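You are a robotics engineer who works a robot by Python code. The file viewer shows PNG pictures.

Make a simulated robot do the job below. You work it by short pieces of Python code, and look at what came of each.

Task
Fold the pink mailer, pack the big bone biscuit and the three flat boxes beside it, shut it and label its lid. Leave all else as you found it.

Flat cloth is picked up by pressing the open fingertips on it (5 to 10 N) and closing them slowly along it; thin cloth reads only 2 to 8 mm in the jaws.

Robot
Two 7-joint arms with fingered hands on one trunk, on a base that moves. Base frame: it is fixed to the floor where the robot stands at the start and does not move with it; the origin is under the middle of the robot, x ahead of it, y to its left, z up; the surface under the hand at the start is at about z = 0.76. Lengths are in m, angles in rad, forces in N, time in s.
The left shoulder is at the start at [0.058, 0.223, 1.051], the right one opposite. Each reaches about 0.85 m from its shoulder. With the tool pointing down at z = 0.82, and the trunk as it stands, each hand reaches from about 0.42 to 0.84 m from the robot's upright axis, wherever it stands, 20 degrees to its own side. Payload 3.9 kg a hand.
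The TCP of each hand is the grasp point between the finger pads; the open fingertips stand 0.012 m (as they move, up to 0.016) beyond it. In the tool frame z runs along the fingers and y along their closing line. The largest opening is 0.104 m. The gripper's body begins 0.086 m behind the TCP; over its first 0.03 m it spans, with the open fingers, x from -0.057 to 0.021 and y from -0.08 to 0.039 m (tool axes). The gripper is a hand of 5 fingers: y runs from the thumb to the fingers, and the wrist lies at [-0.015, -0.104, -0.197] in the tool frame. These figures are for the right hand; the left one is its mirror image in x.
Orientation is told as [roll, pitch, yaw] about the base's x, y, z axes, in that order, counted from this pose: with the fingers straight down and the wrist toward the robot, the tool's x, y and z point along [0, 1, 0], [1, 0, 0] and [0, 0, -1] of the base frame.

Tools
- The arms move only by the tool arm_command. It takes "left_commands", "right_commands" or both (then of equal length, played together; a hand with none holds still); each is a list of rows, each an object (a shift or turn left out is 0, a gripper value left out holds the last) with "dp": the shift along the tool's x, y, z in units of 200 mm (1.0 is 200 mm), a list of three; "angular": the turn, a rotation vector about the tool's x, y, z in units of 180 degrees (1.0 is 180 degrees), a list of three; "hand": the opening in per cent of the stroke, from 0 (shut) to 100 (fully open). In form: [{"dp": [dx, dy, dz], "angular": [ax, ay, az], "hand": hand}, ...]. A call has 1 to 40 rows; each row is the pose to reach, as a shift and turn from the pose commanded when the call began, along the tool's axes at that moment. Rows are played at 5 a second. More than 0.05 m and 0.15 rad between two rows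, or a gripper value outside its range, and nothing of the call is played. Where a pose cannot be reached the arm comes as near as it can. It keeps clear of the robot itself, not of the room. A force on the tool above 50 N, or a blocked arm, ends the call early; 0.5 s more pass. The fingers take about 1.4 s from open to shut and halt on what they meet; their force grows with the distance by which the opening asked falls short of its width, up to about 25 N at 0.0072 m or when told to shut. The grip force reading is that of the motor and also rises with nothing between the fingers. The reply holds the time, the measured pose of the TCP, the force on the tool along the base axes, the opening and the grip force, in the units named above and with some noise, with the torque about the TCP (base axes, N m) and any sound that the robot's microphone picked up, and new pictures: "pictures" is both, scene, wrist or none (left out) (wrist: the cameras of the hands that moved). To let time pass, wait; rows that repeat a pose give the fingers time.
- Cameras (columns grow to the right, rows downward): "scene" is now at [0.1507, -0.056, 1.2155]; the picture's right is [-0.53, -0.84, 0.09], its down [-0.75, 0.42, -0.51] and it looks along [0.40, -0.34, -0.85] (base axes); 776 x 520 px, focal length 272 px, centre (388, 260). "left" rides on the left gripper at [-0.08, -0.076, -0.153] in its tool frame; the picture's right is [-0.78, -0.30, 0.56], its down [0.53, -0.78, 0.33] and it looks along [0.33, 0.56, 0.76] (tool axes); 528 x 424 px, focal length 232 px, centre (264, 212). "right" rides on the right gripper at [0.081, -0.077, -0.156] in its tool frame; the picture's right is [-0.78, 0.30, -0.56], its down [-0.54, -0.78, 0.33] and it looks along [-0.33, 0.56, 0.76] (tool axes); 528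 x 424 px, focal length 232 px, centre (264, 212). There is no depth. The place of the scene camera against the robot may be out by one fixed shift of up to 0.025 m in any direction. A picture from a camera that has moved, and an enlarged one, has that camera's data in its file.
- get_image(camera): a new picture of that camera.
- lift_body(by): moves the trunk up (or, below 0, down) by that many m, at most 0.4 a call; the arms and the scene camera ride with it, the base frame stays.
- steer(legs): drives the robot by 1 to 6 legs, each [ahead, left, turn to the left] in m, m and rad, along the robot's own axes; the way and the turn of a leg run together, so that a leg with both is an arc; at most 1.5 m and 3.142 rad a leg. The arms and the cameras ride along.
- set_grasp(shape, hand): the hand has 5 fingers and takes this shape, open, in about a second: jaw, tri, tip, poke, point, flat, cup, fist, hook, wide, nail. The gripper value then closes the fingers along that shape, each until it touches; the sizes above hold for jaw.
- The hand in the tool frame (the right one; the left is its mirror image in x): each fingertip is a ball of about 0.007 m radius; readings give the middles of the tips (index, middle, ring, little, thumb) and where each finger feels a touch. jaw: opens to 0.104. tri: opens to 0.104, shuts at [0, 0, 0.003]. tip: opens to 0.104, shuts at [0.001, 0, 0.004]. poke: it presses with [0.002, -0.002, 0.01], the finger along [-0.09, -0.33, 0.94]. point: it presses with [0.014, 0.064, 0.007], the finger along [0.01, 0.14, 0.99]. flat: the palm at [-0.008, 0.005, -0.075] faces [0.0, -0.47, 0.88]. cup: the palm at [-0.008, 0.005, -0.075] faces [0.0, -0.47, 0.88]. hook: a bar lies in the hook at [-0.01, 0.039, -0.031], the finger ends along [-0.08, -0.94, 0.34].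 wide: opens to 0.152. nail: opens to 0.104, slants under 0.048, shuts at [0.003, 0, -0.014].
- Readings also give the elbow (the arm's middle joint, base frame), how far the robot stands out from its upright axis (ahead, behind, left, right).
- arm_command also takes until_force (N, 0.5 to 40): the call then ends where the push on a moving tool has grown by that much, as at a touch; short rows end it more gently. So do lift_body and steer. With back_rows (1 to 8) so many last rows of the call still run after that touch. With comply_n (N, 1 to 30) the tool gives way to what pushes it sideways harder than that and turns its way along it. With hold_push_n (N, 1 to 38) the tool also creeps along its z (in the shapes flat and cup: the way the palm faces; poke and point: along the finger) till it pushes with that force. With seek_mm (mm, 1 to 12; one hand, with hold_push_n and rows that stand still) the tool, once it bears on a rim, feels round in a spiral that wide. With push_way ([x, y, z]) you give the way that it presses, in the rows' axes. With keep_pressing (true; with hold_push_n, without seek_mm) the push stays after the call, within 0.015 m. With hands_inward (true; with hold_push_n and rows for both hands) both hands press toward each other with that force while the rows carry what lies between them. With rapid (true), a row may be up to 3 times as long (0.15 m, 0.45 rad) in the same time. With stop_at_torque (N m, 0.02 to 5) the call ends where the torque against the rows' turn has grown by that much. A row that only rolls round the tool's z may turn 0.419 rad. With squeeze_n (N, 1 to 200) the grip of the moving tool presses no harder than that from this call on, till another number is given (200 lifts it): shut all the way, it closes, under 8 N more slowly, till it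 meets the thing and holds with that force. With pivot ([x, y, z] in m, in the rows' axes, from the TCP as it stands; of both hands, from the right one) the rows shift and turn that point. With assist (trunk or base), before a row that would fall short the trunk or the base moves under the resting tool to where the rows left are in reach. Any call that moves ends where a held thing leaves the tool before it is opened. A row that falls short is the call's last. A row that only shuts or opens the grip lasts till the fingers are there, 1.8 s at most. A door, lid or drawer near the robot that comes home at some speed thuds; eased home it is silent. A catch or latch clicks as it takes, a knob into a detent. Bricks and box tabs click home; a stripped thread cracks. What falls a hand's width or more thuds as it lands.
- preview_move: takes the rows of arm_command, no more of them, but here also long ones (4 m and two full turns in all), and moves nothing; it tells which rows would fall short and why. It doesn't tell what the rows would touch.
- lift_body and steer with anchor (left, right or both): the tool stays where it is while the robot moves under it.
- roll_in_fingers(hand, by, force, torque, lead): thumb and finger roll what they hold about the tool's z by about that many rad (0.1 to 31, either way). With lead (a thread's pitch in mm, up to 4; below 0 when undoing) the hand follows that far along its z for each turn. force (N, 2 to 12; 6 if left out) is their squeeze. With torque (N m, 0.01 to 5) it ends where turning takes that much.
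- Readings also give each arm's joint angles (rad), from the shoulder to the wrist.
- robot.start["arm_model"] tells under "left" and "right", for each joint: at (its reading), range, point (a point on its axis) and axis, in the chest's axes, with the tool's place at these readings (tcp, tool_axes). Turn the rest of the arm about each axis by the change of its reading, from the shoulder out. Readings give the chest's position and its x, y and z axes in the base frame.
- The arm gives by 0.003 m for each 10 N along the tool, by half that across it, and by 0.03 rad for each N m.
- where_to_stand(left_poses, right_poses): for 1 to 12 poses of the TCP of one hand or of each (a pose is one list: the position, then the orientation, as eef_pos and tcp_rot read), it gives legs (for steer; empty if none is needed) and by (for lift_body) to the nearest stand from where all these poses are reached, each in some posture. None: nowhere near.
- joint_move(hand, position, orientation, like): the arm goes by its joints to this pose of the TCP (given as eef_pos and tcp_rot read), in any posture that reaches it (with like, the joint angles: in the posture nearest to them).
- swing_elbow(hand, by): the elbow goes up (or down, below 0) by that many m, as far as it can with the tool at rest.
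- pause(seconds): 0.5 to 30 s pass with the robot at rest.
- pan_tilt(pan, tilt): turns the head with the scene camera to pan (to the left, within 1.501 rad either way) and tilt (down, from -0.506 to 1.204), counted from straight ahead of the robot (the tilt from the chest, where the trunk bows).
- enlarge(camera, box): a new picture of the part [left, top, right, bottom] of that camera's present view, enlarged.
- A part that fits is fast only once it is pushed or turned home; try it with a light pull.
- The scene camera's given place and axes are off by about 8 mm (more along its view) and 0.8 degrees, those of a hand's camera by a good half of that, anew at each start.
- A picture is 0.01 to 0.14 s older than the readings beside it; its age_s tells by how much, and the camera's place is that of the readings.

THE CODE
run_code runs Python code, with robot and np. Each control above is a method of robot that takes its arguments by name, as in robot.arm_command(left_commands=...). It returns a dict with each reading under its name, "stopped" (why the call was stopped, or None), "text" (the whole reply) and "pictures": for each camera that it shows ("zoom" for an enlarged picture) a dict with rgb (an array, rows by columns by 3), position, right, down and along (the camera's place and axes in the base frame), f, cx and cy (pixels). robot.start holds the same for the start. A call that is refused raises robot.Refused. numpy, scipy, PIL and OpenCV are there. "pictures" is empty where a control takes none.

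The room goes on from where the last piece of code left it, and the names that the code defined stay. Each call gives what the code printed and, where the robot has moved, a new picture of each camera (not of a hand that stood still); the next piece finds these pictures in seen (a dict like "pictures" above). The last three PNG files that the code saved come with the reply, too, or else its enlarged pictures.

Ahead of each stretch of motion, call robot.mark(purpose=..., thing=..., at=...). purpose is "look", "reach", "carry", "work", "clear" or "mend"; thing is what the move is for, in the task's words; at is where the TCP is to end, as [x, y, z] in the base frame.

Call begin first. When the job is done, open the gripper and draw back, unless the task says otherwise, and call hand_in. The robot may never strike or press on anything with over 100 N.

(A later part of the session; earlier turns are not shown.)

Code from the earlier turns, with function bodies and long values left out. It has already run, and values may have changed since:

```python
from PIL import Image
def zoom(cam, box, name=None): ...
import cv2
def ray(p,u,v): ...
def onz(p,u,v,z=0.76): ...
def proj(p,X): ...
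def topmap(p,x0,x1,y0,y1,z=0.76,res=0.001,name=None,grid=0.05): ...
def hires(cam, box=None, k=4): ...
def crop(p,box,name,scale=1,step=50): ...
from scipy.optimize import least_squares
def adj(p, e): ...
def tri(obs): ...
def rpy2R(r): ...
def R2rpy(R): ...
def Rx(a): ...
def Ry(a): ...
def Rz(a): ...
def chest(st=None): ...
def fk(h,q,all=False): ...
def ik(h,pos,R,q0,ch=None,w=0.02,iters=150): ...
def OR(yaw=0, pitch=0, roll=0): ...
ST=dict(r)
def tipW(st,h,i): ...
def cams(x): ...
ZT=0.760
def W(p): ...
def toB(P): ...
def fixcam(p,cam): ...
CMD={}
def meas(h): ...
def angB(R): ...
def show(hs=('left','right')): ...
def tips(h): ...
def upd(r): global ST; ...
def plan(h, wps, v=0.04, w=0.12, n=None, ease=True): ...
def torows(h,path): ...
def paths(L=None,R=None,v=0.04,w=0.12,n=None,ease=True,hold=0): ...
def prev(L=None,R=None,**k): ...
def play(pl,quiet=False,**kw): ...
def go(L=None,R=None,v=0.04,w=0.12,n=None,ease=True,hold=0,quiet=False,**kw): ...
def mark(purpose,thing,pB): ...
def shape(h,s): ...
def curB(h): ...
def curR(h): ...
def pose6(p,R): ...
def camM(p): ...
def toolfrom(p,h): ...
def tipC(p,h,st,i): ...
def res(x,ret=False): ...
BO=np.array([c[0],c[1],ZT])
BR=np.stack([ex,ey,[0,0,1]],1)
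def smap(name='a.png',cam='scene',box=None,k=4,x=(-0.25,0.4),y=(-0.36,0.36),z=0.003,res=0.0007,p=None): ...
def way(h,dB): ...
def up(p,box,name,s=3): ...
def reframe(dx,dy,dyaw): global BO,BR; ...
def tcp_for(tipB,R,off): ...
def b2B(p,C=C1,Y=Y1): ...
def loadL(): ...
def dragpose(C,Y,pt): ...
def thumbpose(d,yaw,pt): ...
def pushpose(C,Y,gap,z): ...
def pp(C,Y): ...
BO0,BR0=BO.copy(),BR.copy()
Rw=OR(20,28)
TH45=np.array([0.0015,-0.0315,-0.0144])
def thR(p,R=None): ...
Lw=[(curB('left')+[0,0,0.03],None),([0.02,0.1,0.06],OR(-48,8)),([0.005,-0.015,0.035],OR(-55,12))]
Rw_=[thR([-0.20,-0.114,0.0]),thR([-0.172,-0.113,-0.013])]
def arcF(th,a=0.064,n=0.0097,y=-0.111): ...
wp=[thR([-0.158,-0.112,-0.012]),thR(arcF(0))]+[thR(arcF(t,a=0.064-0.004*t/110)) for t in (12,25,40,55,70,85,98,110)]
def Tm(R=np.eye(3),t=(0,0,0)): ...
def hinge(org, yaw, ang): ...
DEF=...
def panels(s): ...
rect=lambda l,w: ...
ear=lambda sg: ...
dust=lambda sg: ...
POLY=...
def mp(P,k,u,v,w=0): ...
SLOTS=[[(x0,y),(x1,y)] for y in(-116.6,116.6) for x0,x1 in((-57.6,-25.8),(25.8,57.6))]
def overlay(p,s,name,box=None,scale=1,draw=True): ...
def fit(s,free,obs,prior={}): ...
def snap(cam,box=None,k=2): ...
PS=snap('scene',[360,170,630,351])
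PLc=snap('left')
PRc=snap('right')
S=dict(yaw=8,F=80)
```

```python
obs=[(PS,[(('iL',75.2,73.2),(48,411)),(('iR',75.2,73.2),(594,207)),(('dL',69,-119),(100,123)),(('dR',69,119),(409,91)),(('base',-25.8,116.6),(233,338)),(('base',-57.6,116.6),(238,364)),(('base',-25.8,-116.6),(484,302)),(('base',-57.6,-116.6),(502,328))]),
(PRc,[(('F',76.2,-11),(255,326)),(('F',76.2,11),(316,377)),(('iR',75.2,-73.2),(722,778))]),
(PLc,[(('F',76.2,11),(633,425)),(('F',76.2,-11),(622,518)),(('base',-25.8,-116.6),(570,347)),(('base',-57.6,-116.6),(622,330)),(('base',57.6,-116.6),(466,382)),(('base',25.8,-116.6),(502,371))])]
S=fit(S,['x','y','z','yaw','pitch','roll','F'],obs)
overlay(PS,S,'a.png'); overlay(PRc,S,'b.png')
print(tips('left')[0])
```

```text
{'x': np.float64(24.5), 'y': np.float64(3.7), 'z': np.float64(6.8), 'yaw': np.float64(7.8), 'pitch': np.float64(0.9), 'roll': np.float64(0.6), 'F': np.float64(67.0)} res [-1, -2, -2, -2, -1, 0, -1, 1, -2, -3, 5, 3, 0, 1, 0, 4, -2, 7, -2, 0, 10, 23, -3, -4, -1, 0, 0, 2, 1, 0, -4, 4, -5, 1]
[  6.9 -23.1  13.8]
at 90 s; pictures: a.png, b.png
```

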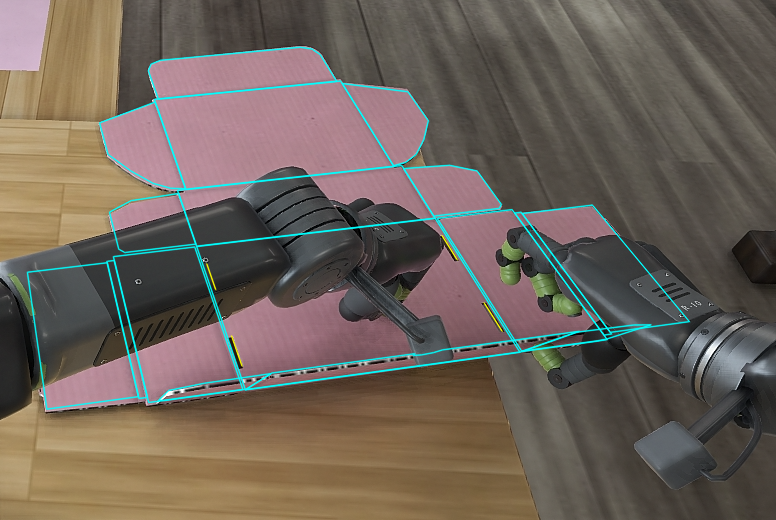

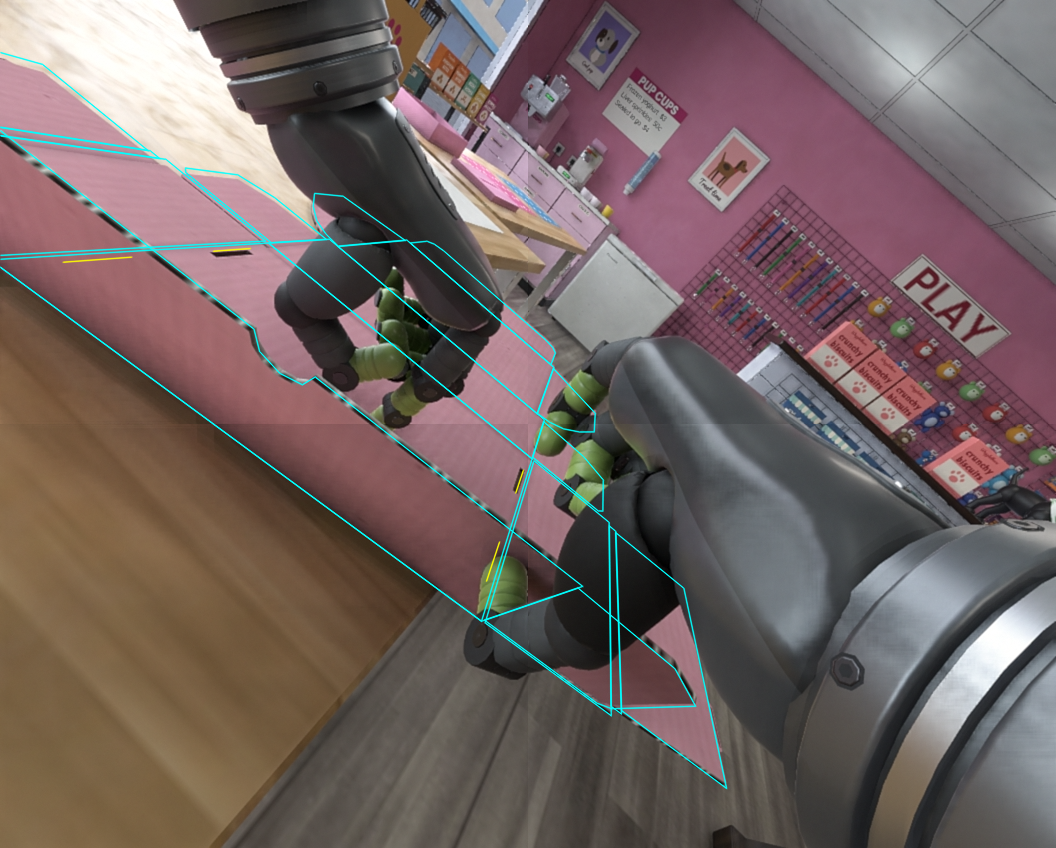

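```python
def onp(S,k,u,v,w): return mp(panels(S),k,u,v,w)
S1={**S,'z':2.3,'pitch':0,'roll':0}
tcur=tips('right')[4]/1000
wp=[thR(onp({**S1,'F':t},'F',58,112,-9.7)) for t in (50,30)]
print(tcur,[onp({**S1,'F':t},'F',58,112,-9.7) for t in (67,50,30)])
mark('mend','pink mailer front wall, ease off',wp[-1][0])
go(R=wp,v=0.012,hold=2)
PS=snap('scene',[360,170,630,351]); PLc=snap('left'); PRc=snap('right')
S2={**S1,'F':45}
overlay(PS,S2,'a.png'); overlay(PLc,S2,'b.png'); overlay(PRc,S2,'c.png')
```

```text
[-0.0713 -0.1112  0.0595] [array([-0.0712, -0.1224,  0.0519]), array([-0.0842, -0.1242,  0.0405]), array([-0.0945, -0.1256,  0.0229])]
t 92.7 stopped: None
right B [ -60.8 -115.1   23. ] ypr [19.8 27.8  0.5] err [ 0.7  0.1 -2. ] F [-0.1  0.4 -0.4] gap 0.0464 ff 0.1 q [ 0.09  1.33 -0.62  1.81 -1.15 -0.07  2.33] elb [-0.48 -0.28  0.3 ]
  > left_mean force: [0.59, 1.27, 7.56]
  > left_still pressing with: 7
  > left_touch: [[-0.0052, 0.0034, 0.0103], -, -, -, -]
  > right_mean force: [-0.02, 0.0, -0.09]
  > right joints allow a turn about the tool's z of: [0.0, 0.0]
at 93 s; pictures: scene, right, left, a.png, b.png, c.png
```

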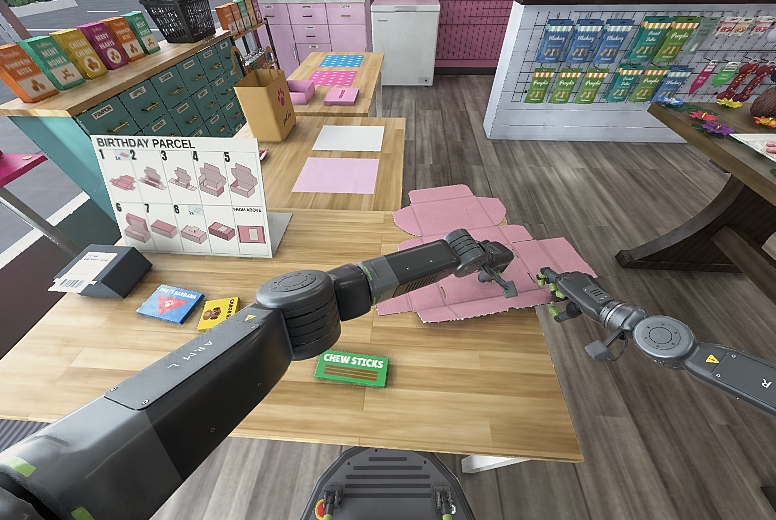

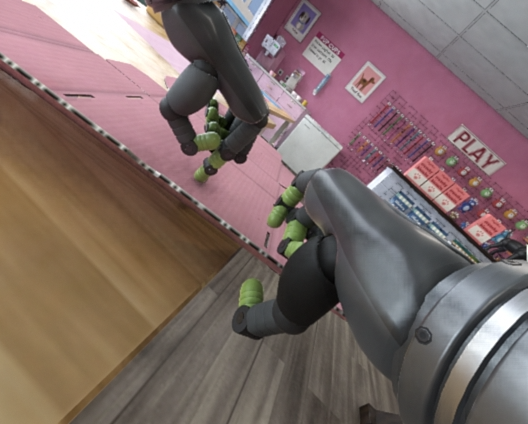

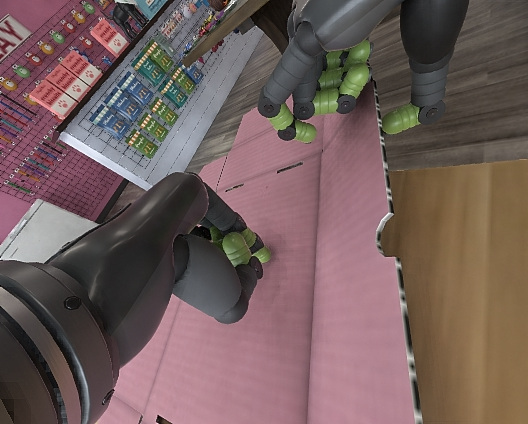

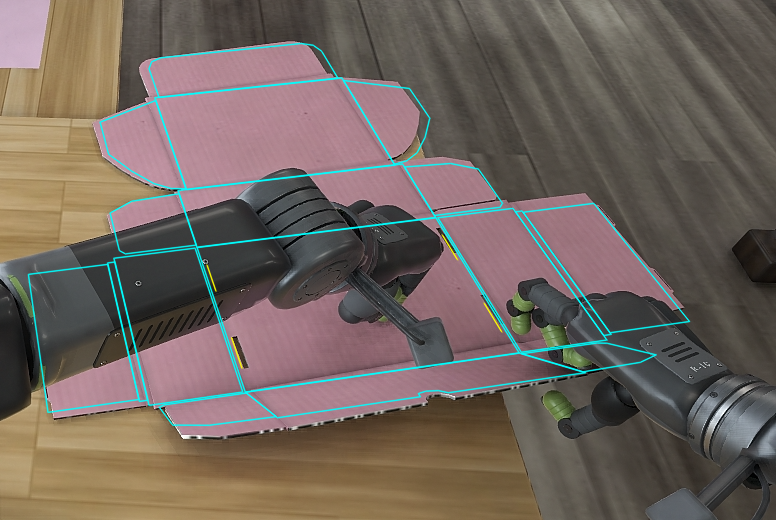

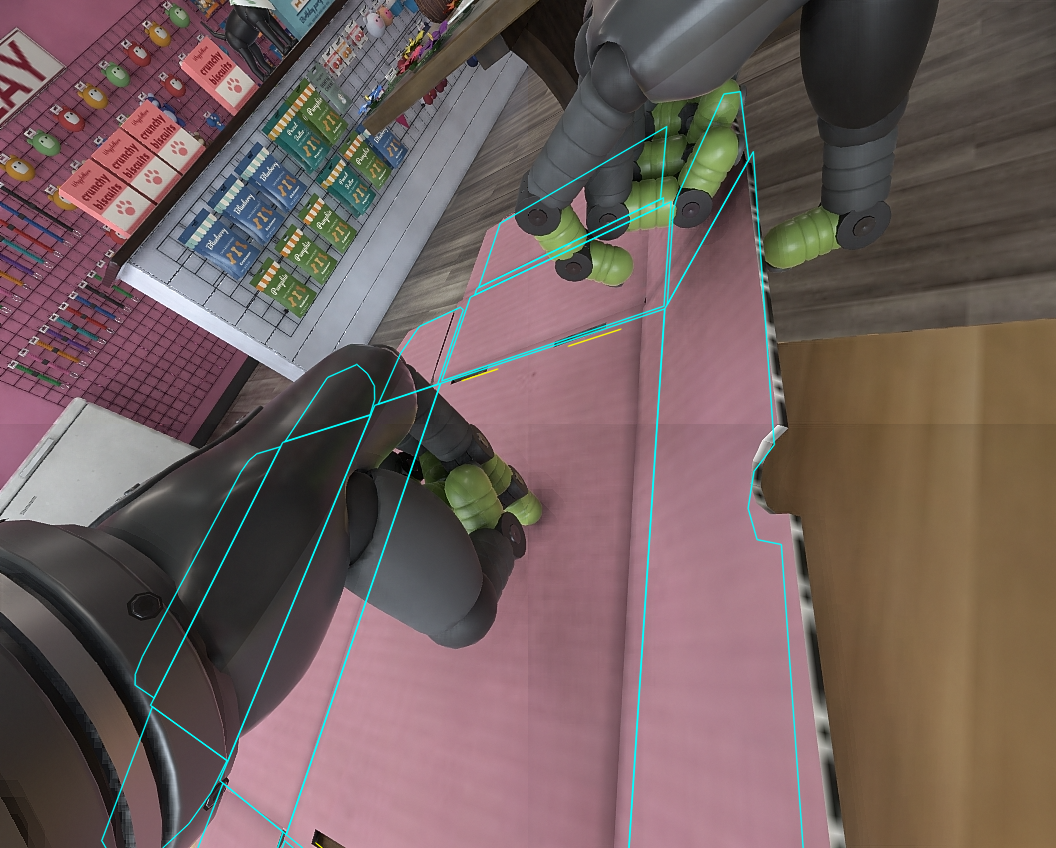

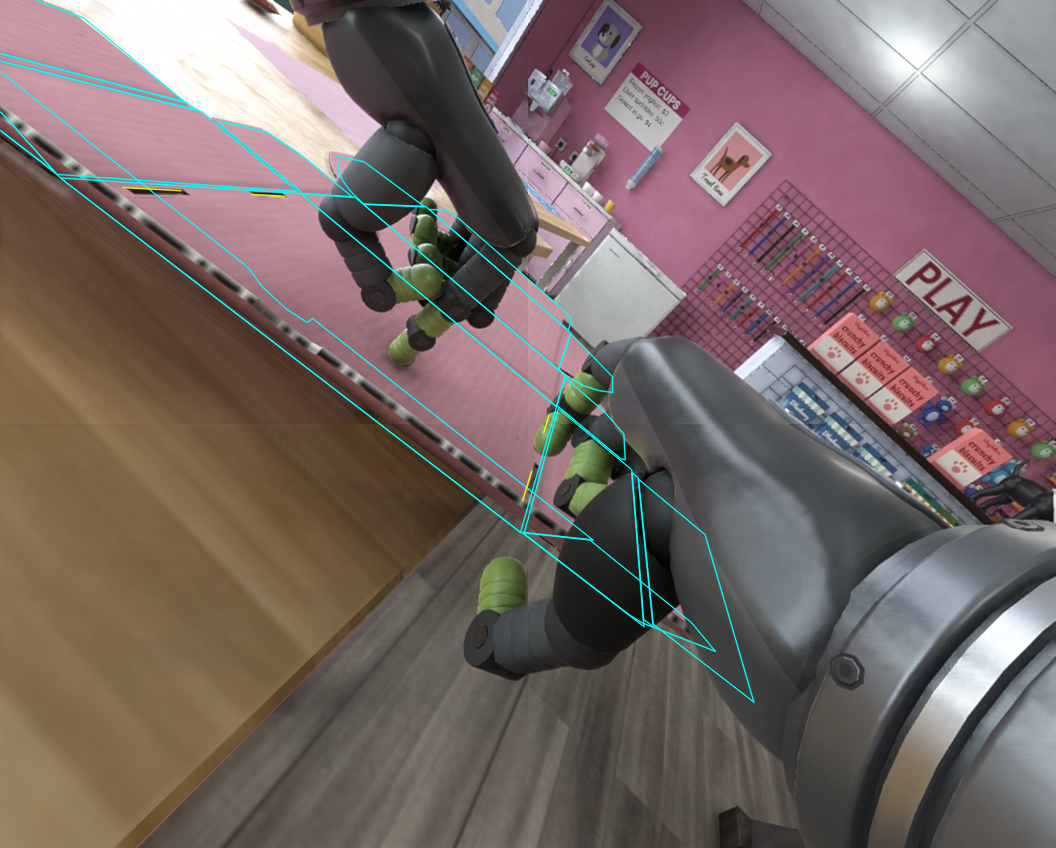

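```python
obs=[(PS,[(('iL',75.2,73.2),(54,417)),(('iR',75.2,73.2),(585,193)),(('dL',69,-119),(94,123)),(('dR',69,119),(399,82)),(('base',-25.8,116.6),(234,339)),(('base',-57.6,116.6),(241,368)),(('base',-25.8,-116.6),(481,294)),(('F',76.2,-11),(427,401)),(('F',76.2,11),(455,396))]),
(PLc,[(('F',76.2,11),(778,425)),(('F',76.2,-11),(790,514)),(('base',-25.8,-116.6),(555,344)),(('base',-57.6,-116.6),(606,327)),(('base',57.6,-116.6),(452,382)),(('base',25.8,-116.6),(487,371))]),
(PRc,[(('base',-25.8,116.6),(188,192)),(('base',-57.6,116.6),(131,191))])]
S=fit(S2,['x','y','yaw','F'],obs)
print(ST['right_joint angles'])
```

```text
{'x': np.float64(29.3), 'y': np.float64(1.8), 'yaw': np.float64(10.0), 'F': np.float64(39.5)} res [3, 2, -1, -1, -1, 2, -1, 2, 2, -2, 8, 0, 2, 1, 2, -1, 1, -1, 0, 0, 0, 3, 1, 4, 0, 1, 1, 3, 1, -1, -1, 8, 2, 9]
[0.091, 1.332, -0.616, 1.806, -1.147, -0.068, 2.334]
at 93 s; pictures: none, as the robot has not moved
```

```python
reframe(S['x']/1000,S['y']/1000,S['yaw']); S=dict(DEF,F=39.5)
CMD['left']=meas('left')
mark('mend','pink mailer base, firmer hold',[0.008,0.035,-0.008])
prev(L=[([0.008,0.035,0.03],OR(-65,0))])
go(L=[(curB('left')+[0,0,0.018],None),([0.008,0.035,0.025],OR(-65,0))],quiet=True)
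shape('left','fist')
go(L=[([0.008,0.035,-0.002],None)],quiet=True)
go(L=[(None,None)],n=6,hold_push_n=20,keep_pressing=True,push_way=[0,0,1]); print(tips('left')); loadL()
zoom('right',[140,20,316,161],'a.png')
```

```text
frame [ 0.3663 -0.7028  0.76  ] -9.370400765143673
rows [3] every row is in reach
left fingertips at the last pose, as now bent (base frame): [[0.379, -0.669, 0.783], [0.389, -0.665, 0.833], [0.404, -0.656, 0.842], [0.415, -0.652, 0.848], [0.375, -0.669, 0.827]]
left fist None [[-6.0, -5.0, -56.0], [9.0, -9.0, -54.0], [25.0, -11.0, -56.0], [38.0, -10.0, -61.0], [-22.0, 21.0, -19.0]] 0.0001
t 98.0 stopped: None
left B [  9.9  32.3 -11.6] ypr [-65.3   1.   -0.2] err [0. 0. 0.] F [-3.7  7.6 20.9] gap 0.0001 ff 0.0 q [ 1.19 -0.38 -1.44  0.42  1.26 -0.67 -0.2 ] elb [-0.19  0.38  0.27]
  > left_mean force: [-1.0, 5.87, 14.61]
  > left_still pressing with: 20
  > left_touch: [-, -, -, -, [-0.0146, 0.0179, -0.014]]
  > right_mean force: [0.01, 0.0, -0.12]
  > left joints allow a turn about the tool's z of: [0.0, 0.0]
[[ 2.  34.9 46.6]
 [15.3 43.8 46.6]
 [28.  52.3 51.1]
 [38.7 57.9 55.3]
 [ 0.5  7.1 10.3]]
tool F [ -0.3  -8.1 -21. ] M [-0.42 -0.36  0.13]
at 98 s; pictures: scene, left, a.png
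```

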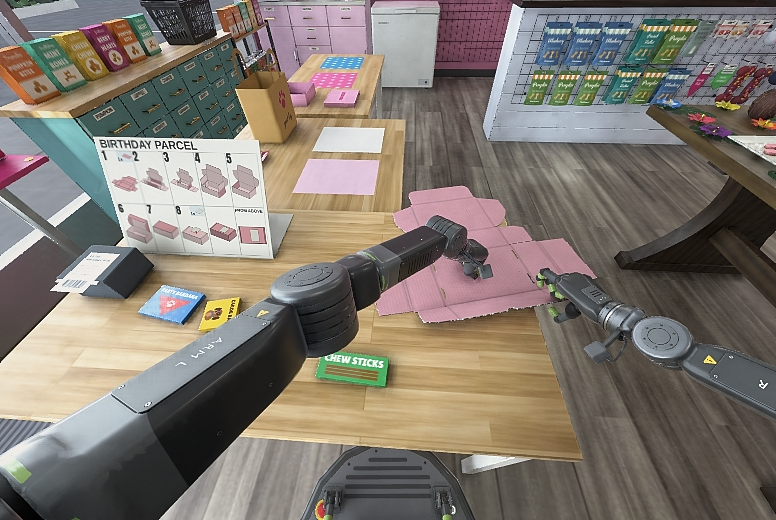

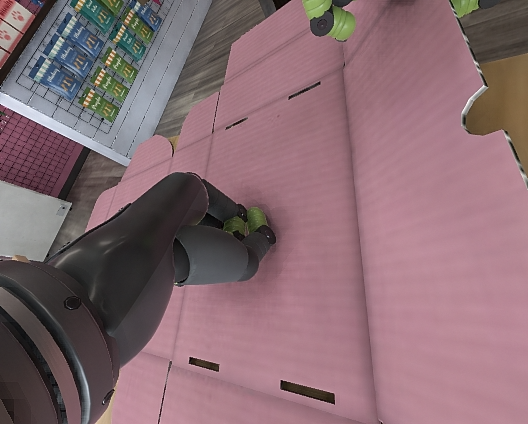

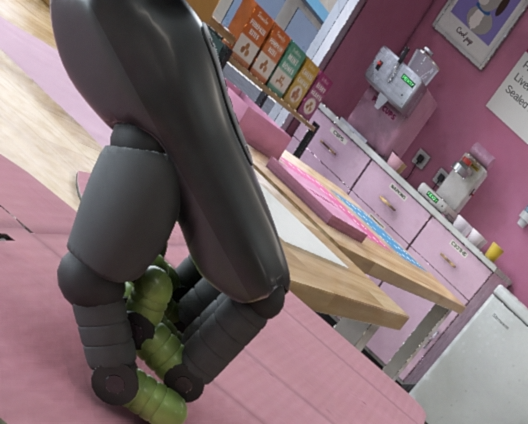

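```python
def fw(th,a,pit,v=95,yaw=10): return thR(onp(dict(F=th),'F',a,v,-10.2),OR(yaw,pit))
wp=[fw(38,62,26,v=102),fw(55,60,22),fw(72,57,18),fw(90,54,14),fw(107,52,11),fw(124,50,9)]
mark('work','pink mailer front wall',wp[-1][0])
prev(R=wp,v=0.012)
go(R=wp,v=0.012,hold=3)
print(tips('right')[[0,4]])
PS=snap('scene',[360,170,630,351]); PLc=snap('left')
S2=dict(S,F=120)
overlay(PS,S2,'a.png'); overlay(PLc,S2,'b.png')
```

```text
rows [10] every row is in reach
right fingertips at the last pose, as now bent (base frame): [[0.353, -0.787, 0.817], [0.313, -0.797, 0.844], [0.309, -0.813, 0.851], [0.307, -0.824, 0.858], [0.291, -0.787, 0.808]]
t 100.9 stopped: None
right B [-29.1 -90.8  39. ] ypr [9.8 8.8 0.3] err [-1.4 -0.1 -1.2] F [-5.6  2.2  2.3] gap 0.0468 ff 0.1 q [ 1.88  1.   -2.52  1.61  0.6  -0.09  1.2 ] elb [-0.38 -0.18  0.42]
  > left_mean force: [0.64, 3.15, 19.8]
  > left_still pressing with: 20
  > left_touch: [-, -, -, -, [-0.0146, 0.0178, -0.0124]]
  > right_mean force: [-5.01, 3.18, 1.93]
  > right_touch: [-, -, -, -, [-0.0026, -0.0259, -0.0058]]
  > right joints allow a turn about the tool's z of: [2.967, 0.0]
[[ -1.7 -85.1  57.3]
 [-61.8 -94.8  49.8]]
at 101 s; pictures: scene, right, a.png, b.png
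```

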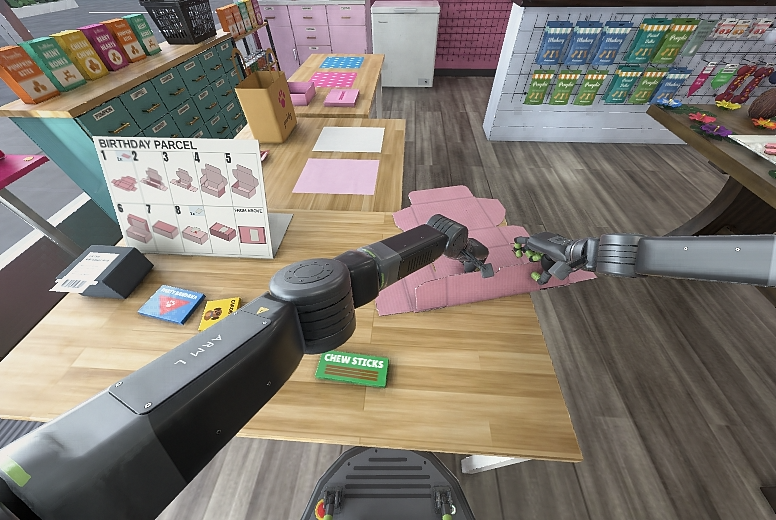

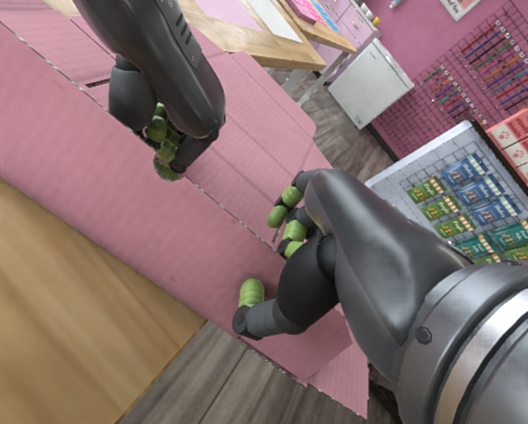

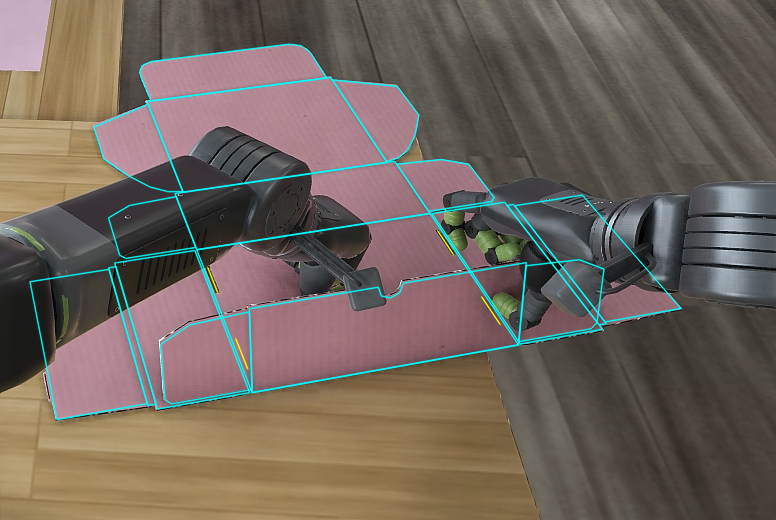

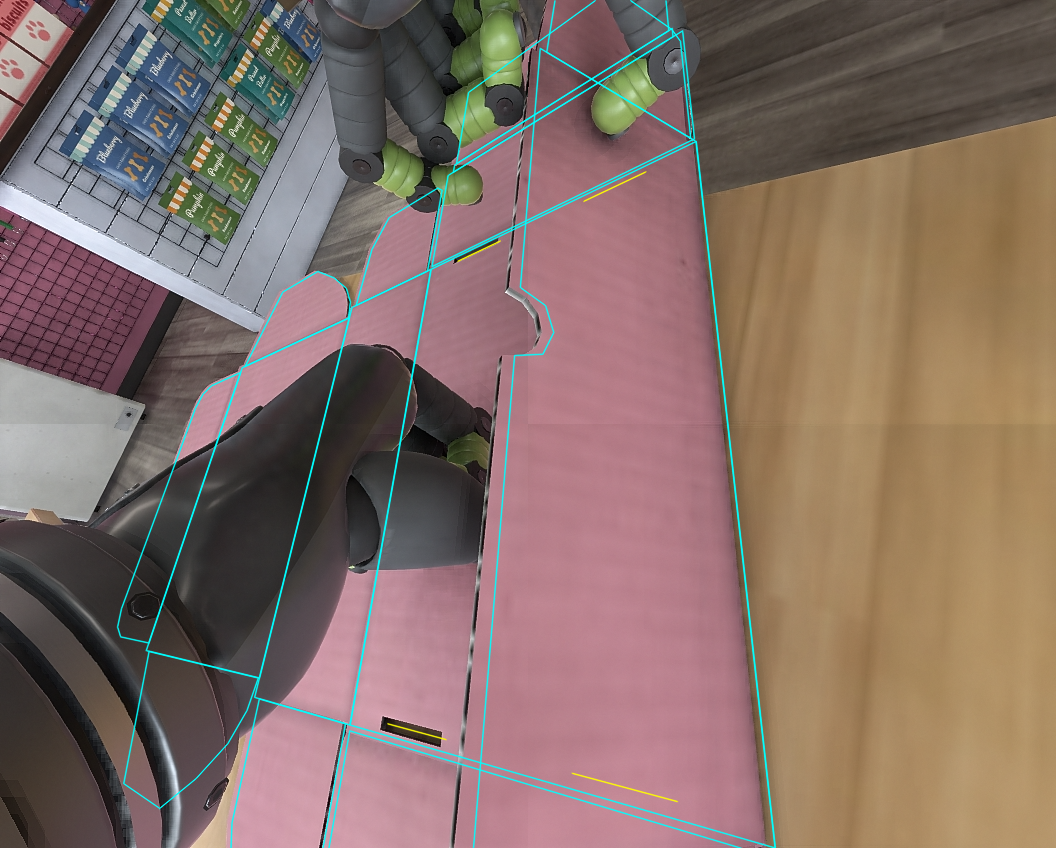

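```python
mark('reach','pink mailer front wall',[-0.081,-0.095,0.045])
go(R=[([-0.055,-0.093,0.044],OR(8,6)),([-0.081,-0.095,0.045],OR(4,2))],v=0.012,hold=2)
print(tips('right')[[0,4]])
PLc=snap('left'); PS=snap('scene',[360,170,630,351])
S2=dict(S,F=92)
overlay(PS,S2,'a.png'); overlay(PLc,S2,'b.png')
```

```text
t 103.5 stopped: None
right B [-80.1 -95.4  43.4] ypr [3.8 2.1 0.3] err [ 0.9 -0.4 -1.6] F [-0.6  1.4 -0.3] gap 0.0465 ff 0.0 q [ 1.96  1.14 -2.51  1.78  0.94 -0.32  0.87] elb [-0.42 -0.19  0.42]
  > left_mean force: [0.23, 2.77, 19.56]
  > left_still pressing with: 20
  > left_touch: [-, -, -, -, [-0.0148, 0.0153, -0.0121]]
  > right_mean force: [0.1, -0.32, -0.1]
  > right joints allow a turn about the tool's z of: [2.793, 0.0]
[[ -50.3  -92.5   58.3]
 [-111.5  -95.9   58. ]]
at 104 s; pictures: scene, right, a.png, b.png
```

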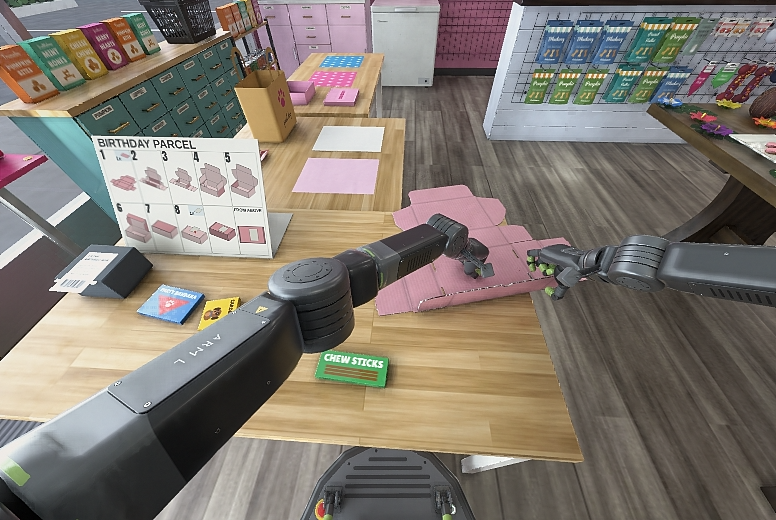

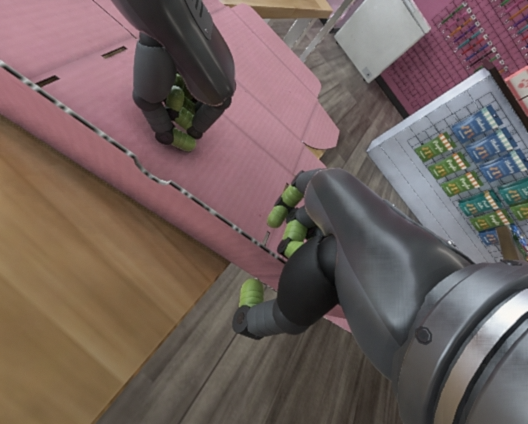

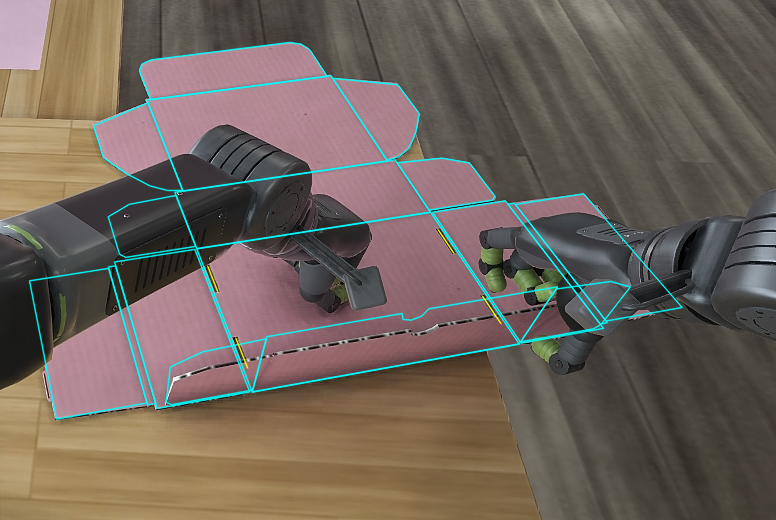

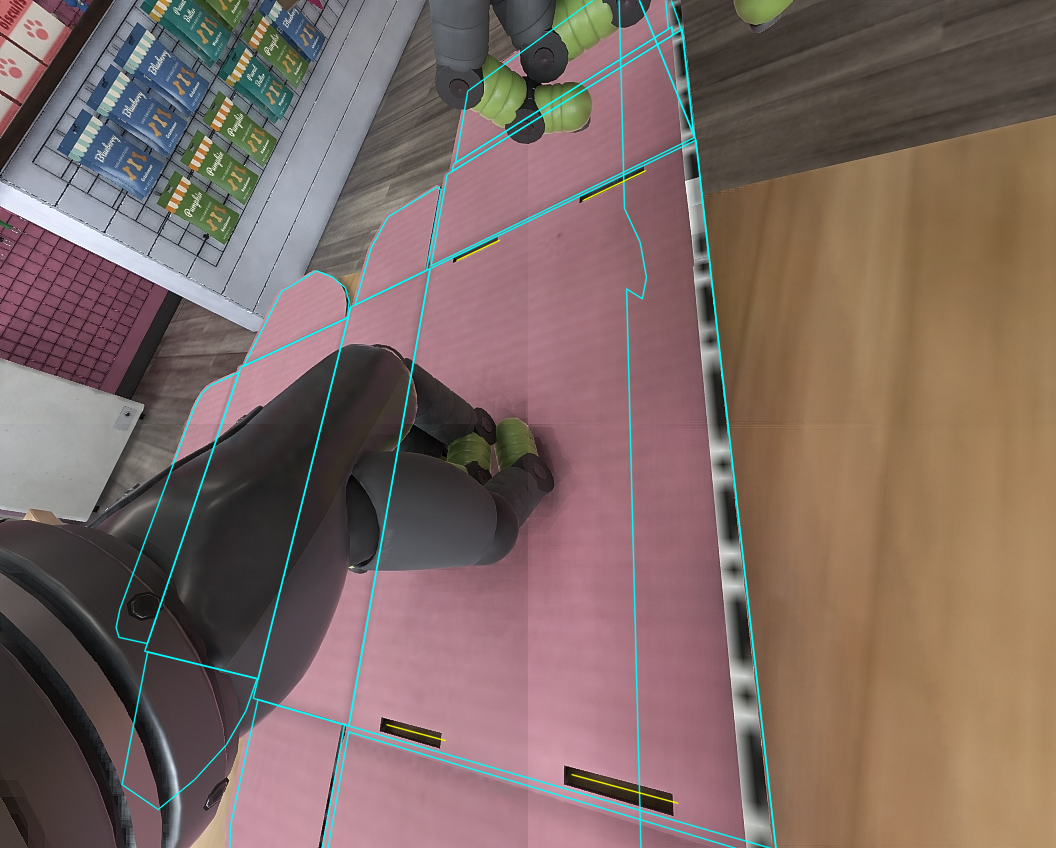

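```python
obs=[(PS,[(('F',76.2,-11),(413,334)),(('F',76.2,11),(438,325)),(('eFL',49.5,70.8),(173,377))]),(PLc,[(('F',76.2,11),(685,181)),(('F',76.2,-11),(695,262))])]
S2=fit(S,['F'],obs)
overlay(PLc,S2,'b.png',box=[400,0,1000,848])
print(tips('left')); print(curB('left'))
```

```text
{'F': np.float64(81.9)} res [-4, -8, -1, -2, 45, -14, 4, 6, 0, 13]
[[ 2.6 35.2 48.1]
 [15.9 44.1 48.1]
 [28.6 52.6 52.6]
 [39.3 58.3 56.7]
 [-0.   7.8 10.7]]
[ 0.0099  0.0323 -0.0116]
at 104 s; pictures: b.png
```

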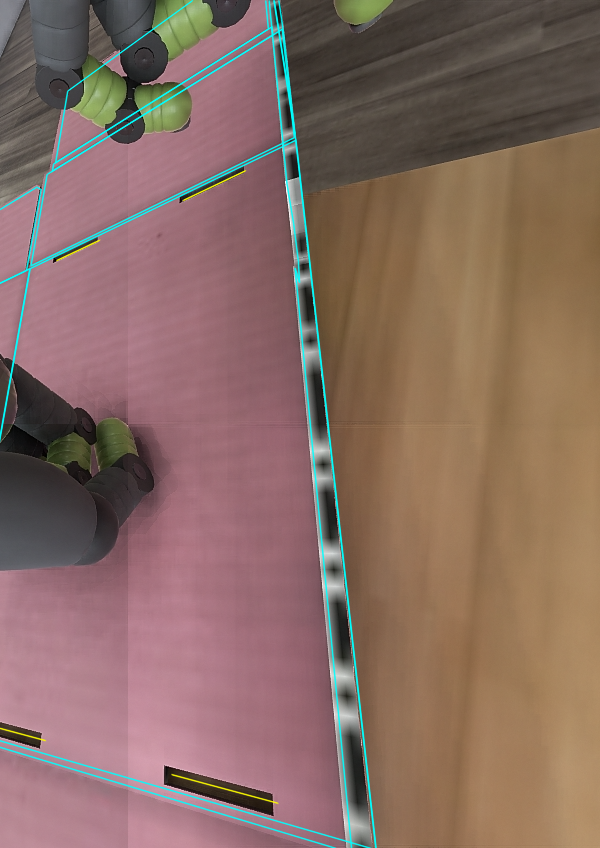

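```python
mark('work','pink mailer front wall',fw(131,50,6)[0])
wp=[fw(95,54,4,yaw=4),fw(114,52,5,yaw=4),fw(131,50,6,yaw=4)]
pl=paths(R=wp,v=0.014,hold=2); cm=CMD['right']; CMD['right']=pl['right'][-1][:2]
pl2=paths(R=[([-0.055,-0.094,0.043],OR(4,4)),([-0.083,-0.095,0.045],OR(2,2))],v=0.016); CMD['right']=cm
play({'right':pl['right']+pl2['right']})
PLc=snap('left')
overlay(PLc,dict(S,F=87),'b.png',box=[400,0,1000,848])
print('robot',toB(list(ST['robot x, y, heading'][:2])+[ZT]))
def b0(p): return toB(BO0+BR0@np.array(p,float))
for x in(-0.3,-0.16,0,0.25): print('table edge',b0([x,-0.3535-0.087*x,0]))
print('chew',b0([-0.187,0.002,0]),b0([-0.165,0.14,0]))
```

```text
t 106.7 stopped: None
right B [-82.8 -94.8  43.4] ypr [1.9 1.9 0.2] err [ 0.2  0.2 -1.6] F [ 0.1  0.8 -0.2] gap 0.0465 ff 0.0 q [ 1.67  1.24 -2.12  1.79  0.96 -0.48  0.74] elb [-0.44 -0.2   0.38]
  > left_still pressing with: 20
  > left_touch: [-, -, -, -, [-0.0154, 0.0157, -0.0119]]
  > right joints allow a turn about the tool's z of: [2.793, 0.0]
robot [-0.4953  0.3506  0.    ]
table edge [-0.3392 -0.0224  0.    ]
table edge [-0.2031 -0.0577  0.    ]
table edge [-0.0477 -0.0981  0.    ]
table edge [ 0.1952 -0.1612  0.    ]
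chew [-0.1729  0.2836  0.    ] [-0.1282  0.416   0.    ]
at 107 s; pictures: scene, b.png
```

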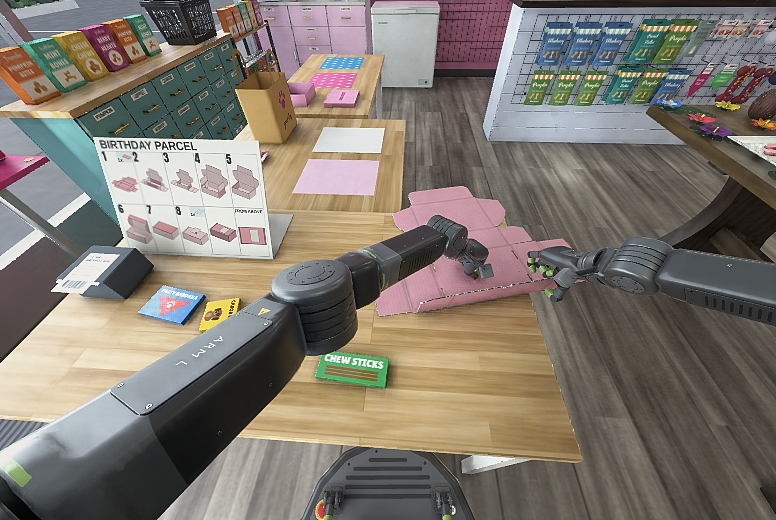

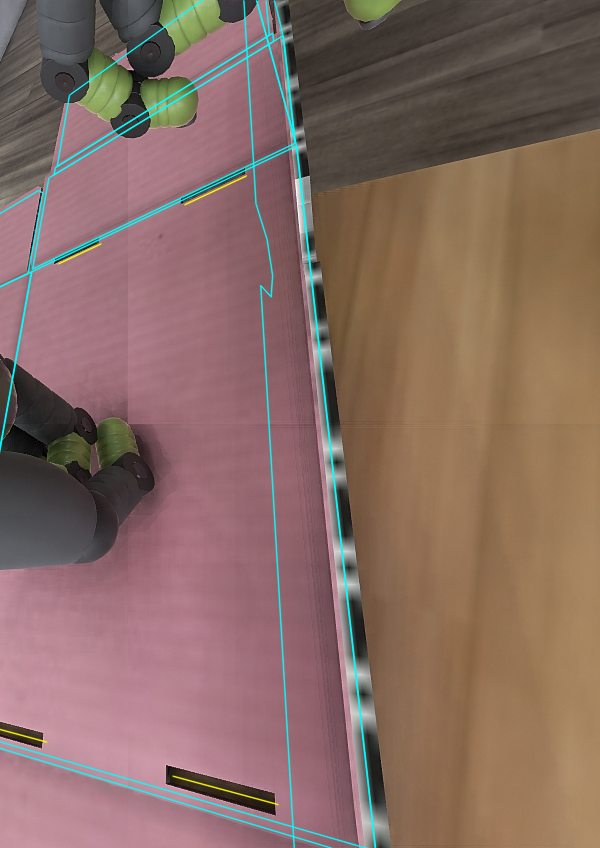

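```python
S=dict(DEF,F=81)
Y0=np.degrees(np.arctan2(BR0[1,0],BR0[0,0]))-np.degrees(np.arctan2(BR[1,0],BR[0,0]))  # B0's yaw in the present frame
Ct=b0([-0.110,-0.240,0]); Yt=Y0-8; print(Ct,Yt)
CMD['left']=meas('left')
Lw=[(curB('left')+[0,0,0.03],None),(b2B([0.012,0.035,0.022],Ct*0.5,Yt/2),OR(-65+Yt/2,0)),(b2B([0.005,0.035,0.018],Ct,Yt),OR(-62+Yt,0))]
pe=b2B([-0.0885,-0.095,0.041],Ct,Yt)
Rw_=[([-0.084,-0.095,0.041],None),(pe,OR(Y0+18,-3))]
prev(L=Lw,R=Rw_,v=0.016)
mark('carry','pink mailer, draw nearer',pe)
go(L=Lw[:1],n=3,quiet=True)
go(L=Lw[1:],R=Rw_,v=0.016)
PS=snap('scene',[330,190,690,431]); S2=dict(S,x=Ct[0]*1000,y=Ct[1]*1000,yaw=Yt)
overlay(PS,S2,'a.png')
```

```text
[-0.1373  0.0321  0.    ] -17.58415248503205
rows [15, 15] every row is in reach
left fingertips at the last pose, as now bent (base frame): [[0.25, -0.613, 0.825], [0.266, -0.611, 0.825], [0.281, -0.607, 0.83], [0.293, -0.607, 0.834], [0.237, -0.635, 0.786]]
right fingertips at the last pose, as now bent (base frame): [[0.146, -0.693, 0.812], [0.113, -0.702, 0.847], [0.11, -0.718, 0.855], [0.109, -0.729, 0.862], [0.084, -0.692, 0.816]]
t 111.3 stopped: None
left B [-122.8   64.    18.8] ypr [-79.3  -0.   -0.1] err [-0.9  0.   0.8] F [0.8 0.3 0.3] gap 0.0001 ff 0.0 q [ 1.22 -0.05 -1.61  1.32  1.01 -0.82  0.28] elb [-0.14  0.47  0.26]
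right B [-249.9  -31.8   39.3] ypr [ 8.4 -3.2  0.1] err [ 0.5 -0.1 -1.7] F [ 0.4  0.1 -0.4] gap 0.0465 ff 0.2 q [ 1.58  1.63 -2.13  2.32  0.71 -0.64  0.73] elb [-0.57 -0.19  0.38]
  > left joints allow a turn about the tool's z of: [1.047, -1.222]
  > right joints allow a turn about the tool's z of: [2.094, -0.175]
at 111 s; pictures: scene, right, left, a.png
```

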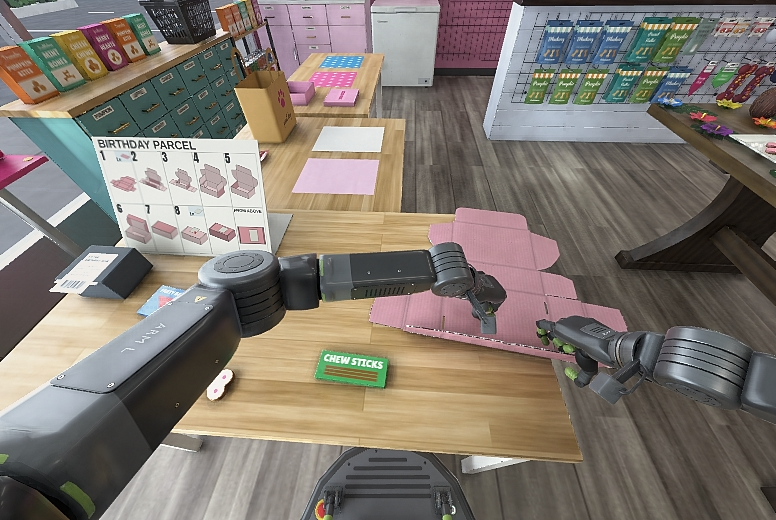

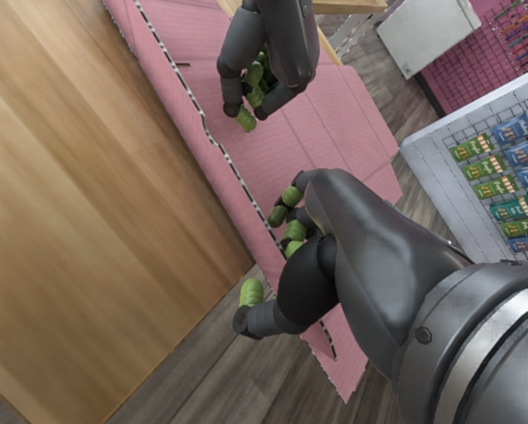

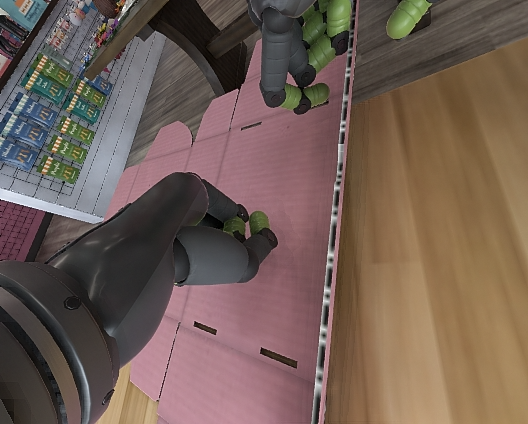

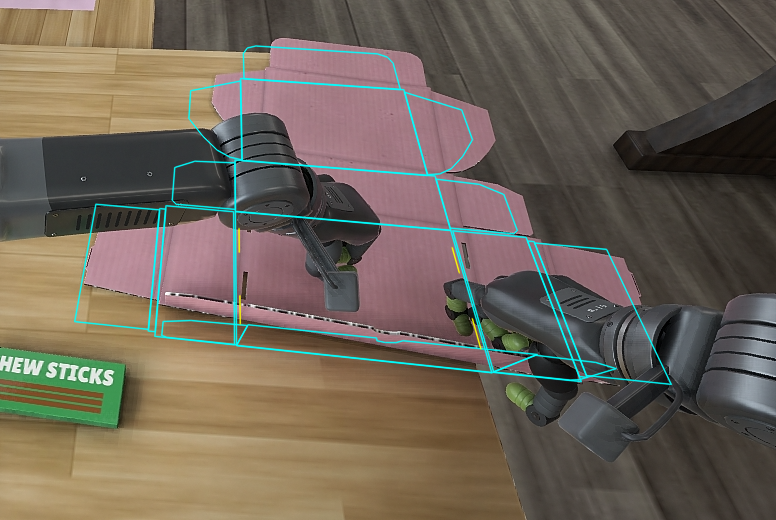

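```python
PLc=snap('left')
obs=[(PS,[(('iL',75.2,73.2),(84,285)),(('iR',75.2,73.2),(624,257)),(('dL',69,-119),(215,75)),(('dR',69,119),(488,110)),(('base',-25.8,116.6),(245,271)),(('base',57.6,-116.6),(464,243)),(('base',25.8,-116.6),(468,268)),(('eFL',49.5,70.8),(180,294))]),
(PLc,[(('base',-25.8,116.6),(522,702)),(('base',-57.6,116.6),(593,730)),(('base',57.6,116.6),(390,649)),(('base',25.8,116.6),(432,664)),(('base',57.6,-116.6),(483,256)),(('base',25.8,-116.6),(521,246))])]
S2=fit(S2,['x','y','yaw','F'],obs)
overlay(PS,S2,'a.png'); overlay(PLc,S2,'b.png')
reframe(S2['x']/1000,S2['y']/1000,S2['yaw']); S=dict(DEF,F=S2['F'])
def info():
    global Y0
    Y0=np.degrees(np.arctan2(BR0[1,0],BR0[0,0]))-np.degrees(np.arctan2(BR[1,0],BR[0,0]))
    print('robot',toB(list(ST['robot x, y, heading'][:2])+[ZT]),'Y0',Y0,'C in B0',(BO-BO0)@BR0)
    print('table edge',[np.round(1000*b0([x,-0.3535-0.087*x,0])[:2]).tolist() for x in(-0.36,-0.2,0,0.25)],'chew',b0([-0.187,0.002,0]),b0([-0.165,0.14,0]))
info()
for p,R in [([0.29,-0.125,-0.012],OR(0,0)),([0.29,-0.125,-0.012],OR(0,10)),([0.29,-0.125,-0.012],OR(10,10)),([0.28,-0.15,-0.012],OR(0,10))]:
    q,ep,er,J=ik('right',W(p),BR@R,[1.2,0.4,-0.9,0.6,1.1,-0.7,-0.2]); print(np.round(q,2),round(ep,4),robot.where_to_stand(right_poses=[pose6(p,R)])['text'].replace('\n',' '))
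print(curB('left'),tips('right'))
```

```text
{'x': np.float64(-122.2), 'y': np.float64(18.1), 'yaw': np.float64(-22.9), 'F': np.float64(74.3)} res [2, -5, -1, 0, 2, 2, 0, 2, 2, 0, -1, -1, 0, -1, 21, 0, 0, -1, -1, 0, 0, -2, 3, 4, 1, 11, 4, 7]
frame [ 0.2487 -0.665   0.76  ] -32.2274688197193
robot [-0.473   0.1614  0.    ] Y0 13.272915569543574 C in B0 [-0.0928 -0.2513  0.    ]
table edge [[-244.0, -130.0], [-85.0, -107.0], [114.0, -78.0], [362.0, -42.0]] chew [-0.1498  0.2249  0.    ] [-0.1601  0.3643  0.    ]
[ 1.15  0.47 -0.82  0.36  0.94 -0.7   0.01] 0.0 legs: [[0.075, 0.0, 0.0]] by: -0.1
[ 0.98  0.61 -0.84  0.72  0.76 -0.58  0.32] 0.0 legs: [] by: -0.2
[ 0.99  0.59 -0.74  0.62  1.07 -0.56 -0.18] 0.0 legs: [] by: -0.2
[ 0.95  0.68 -0.83  0.77  0.81 -0.57  0.29] 0.0 legs: [] by: -0.2
[-0.0176  0.0424  0.018 ] [[ -72.1  -78.6   51.4]
 [ -94.1 -104.5   86.5]
 [ -89.  -118.8   95.3]
 [ -83.9 -129.2  101.9]
 [-124.6 -109.7   56.7]]
at 111 s; pictures: scene, a.png, b.png
```

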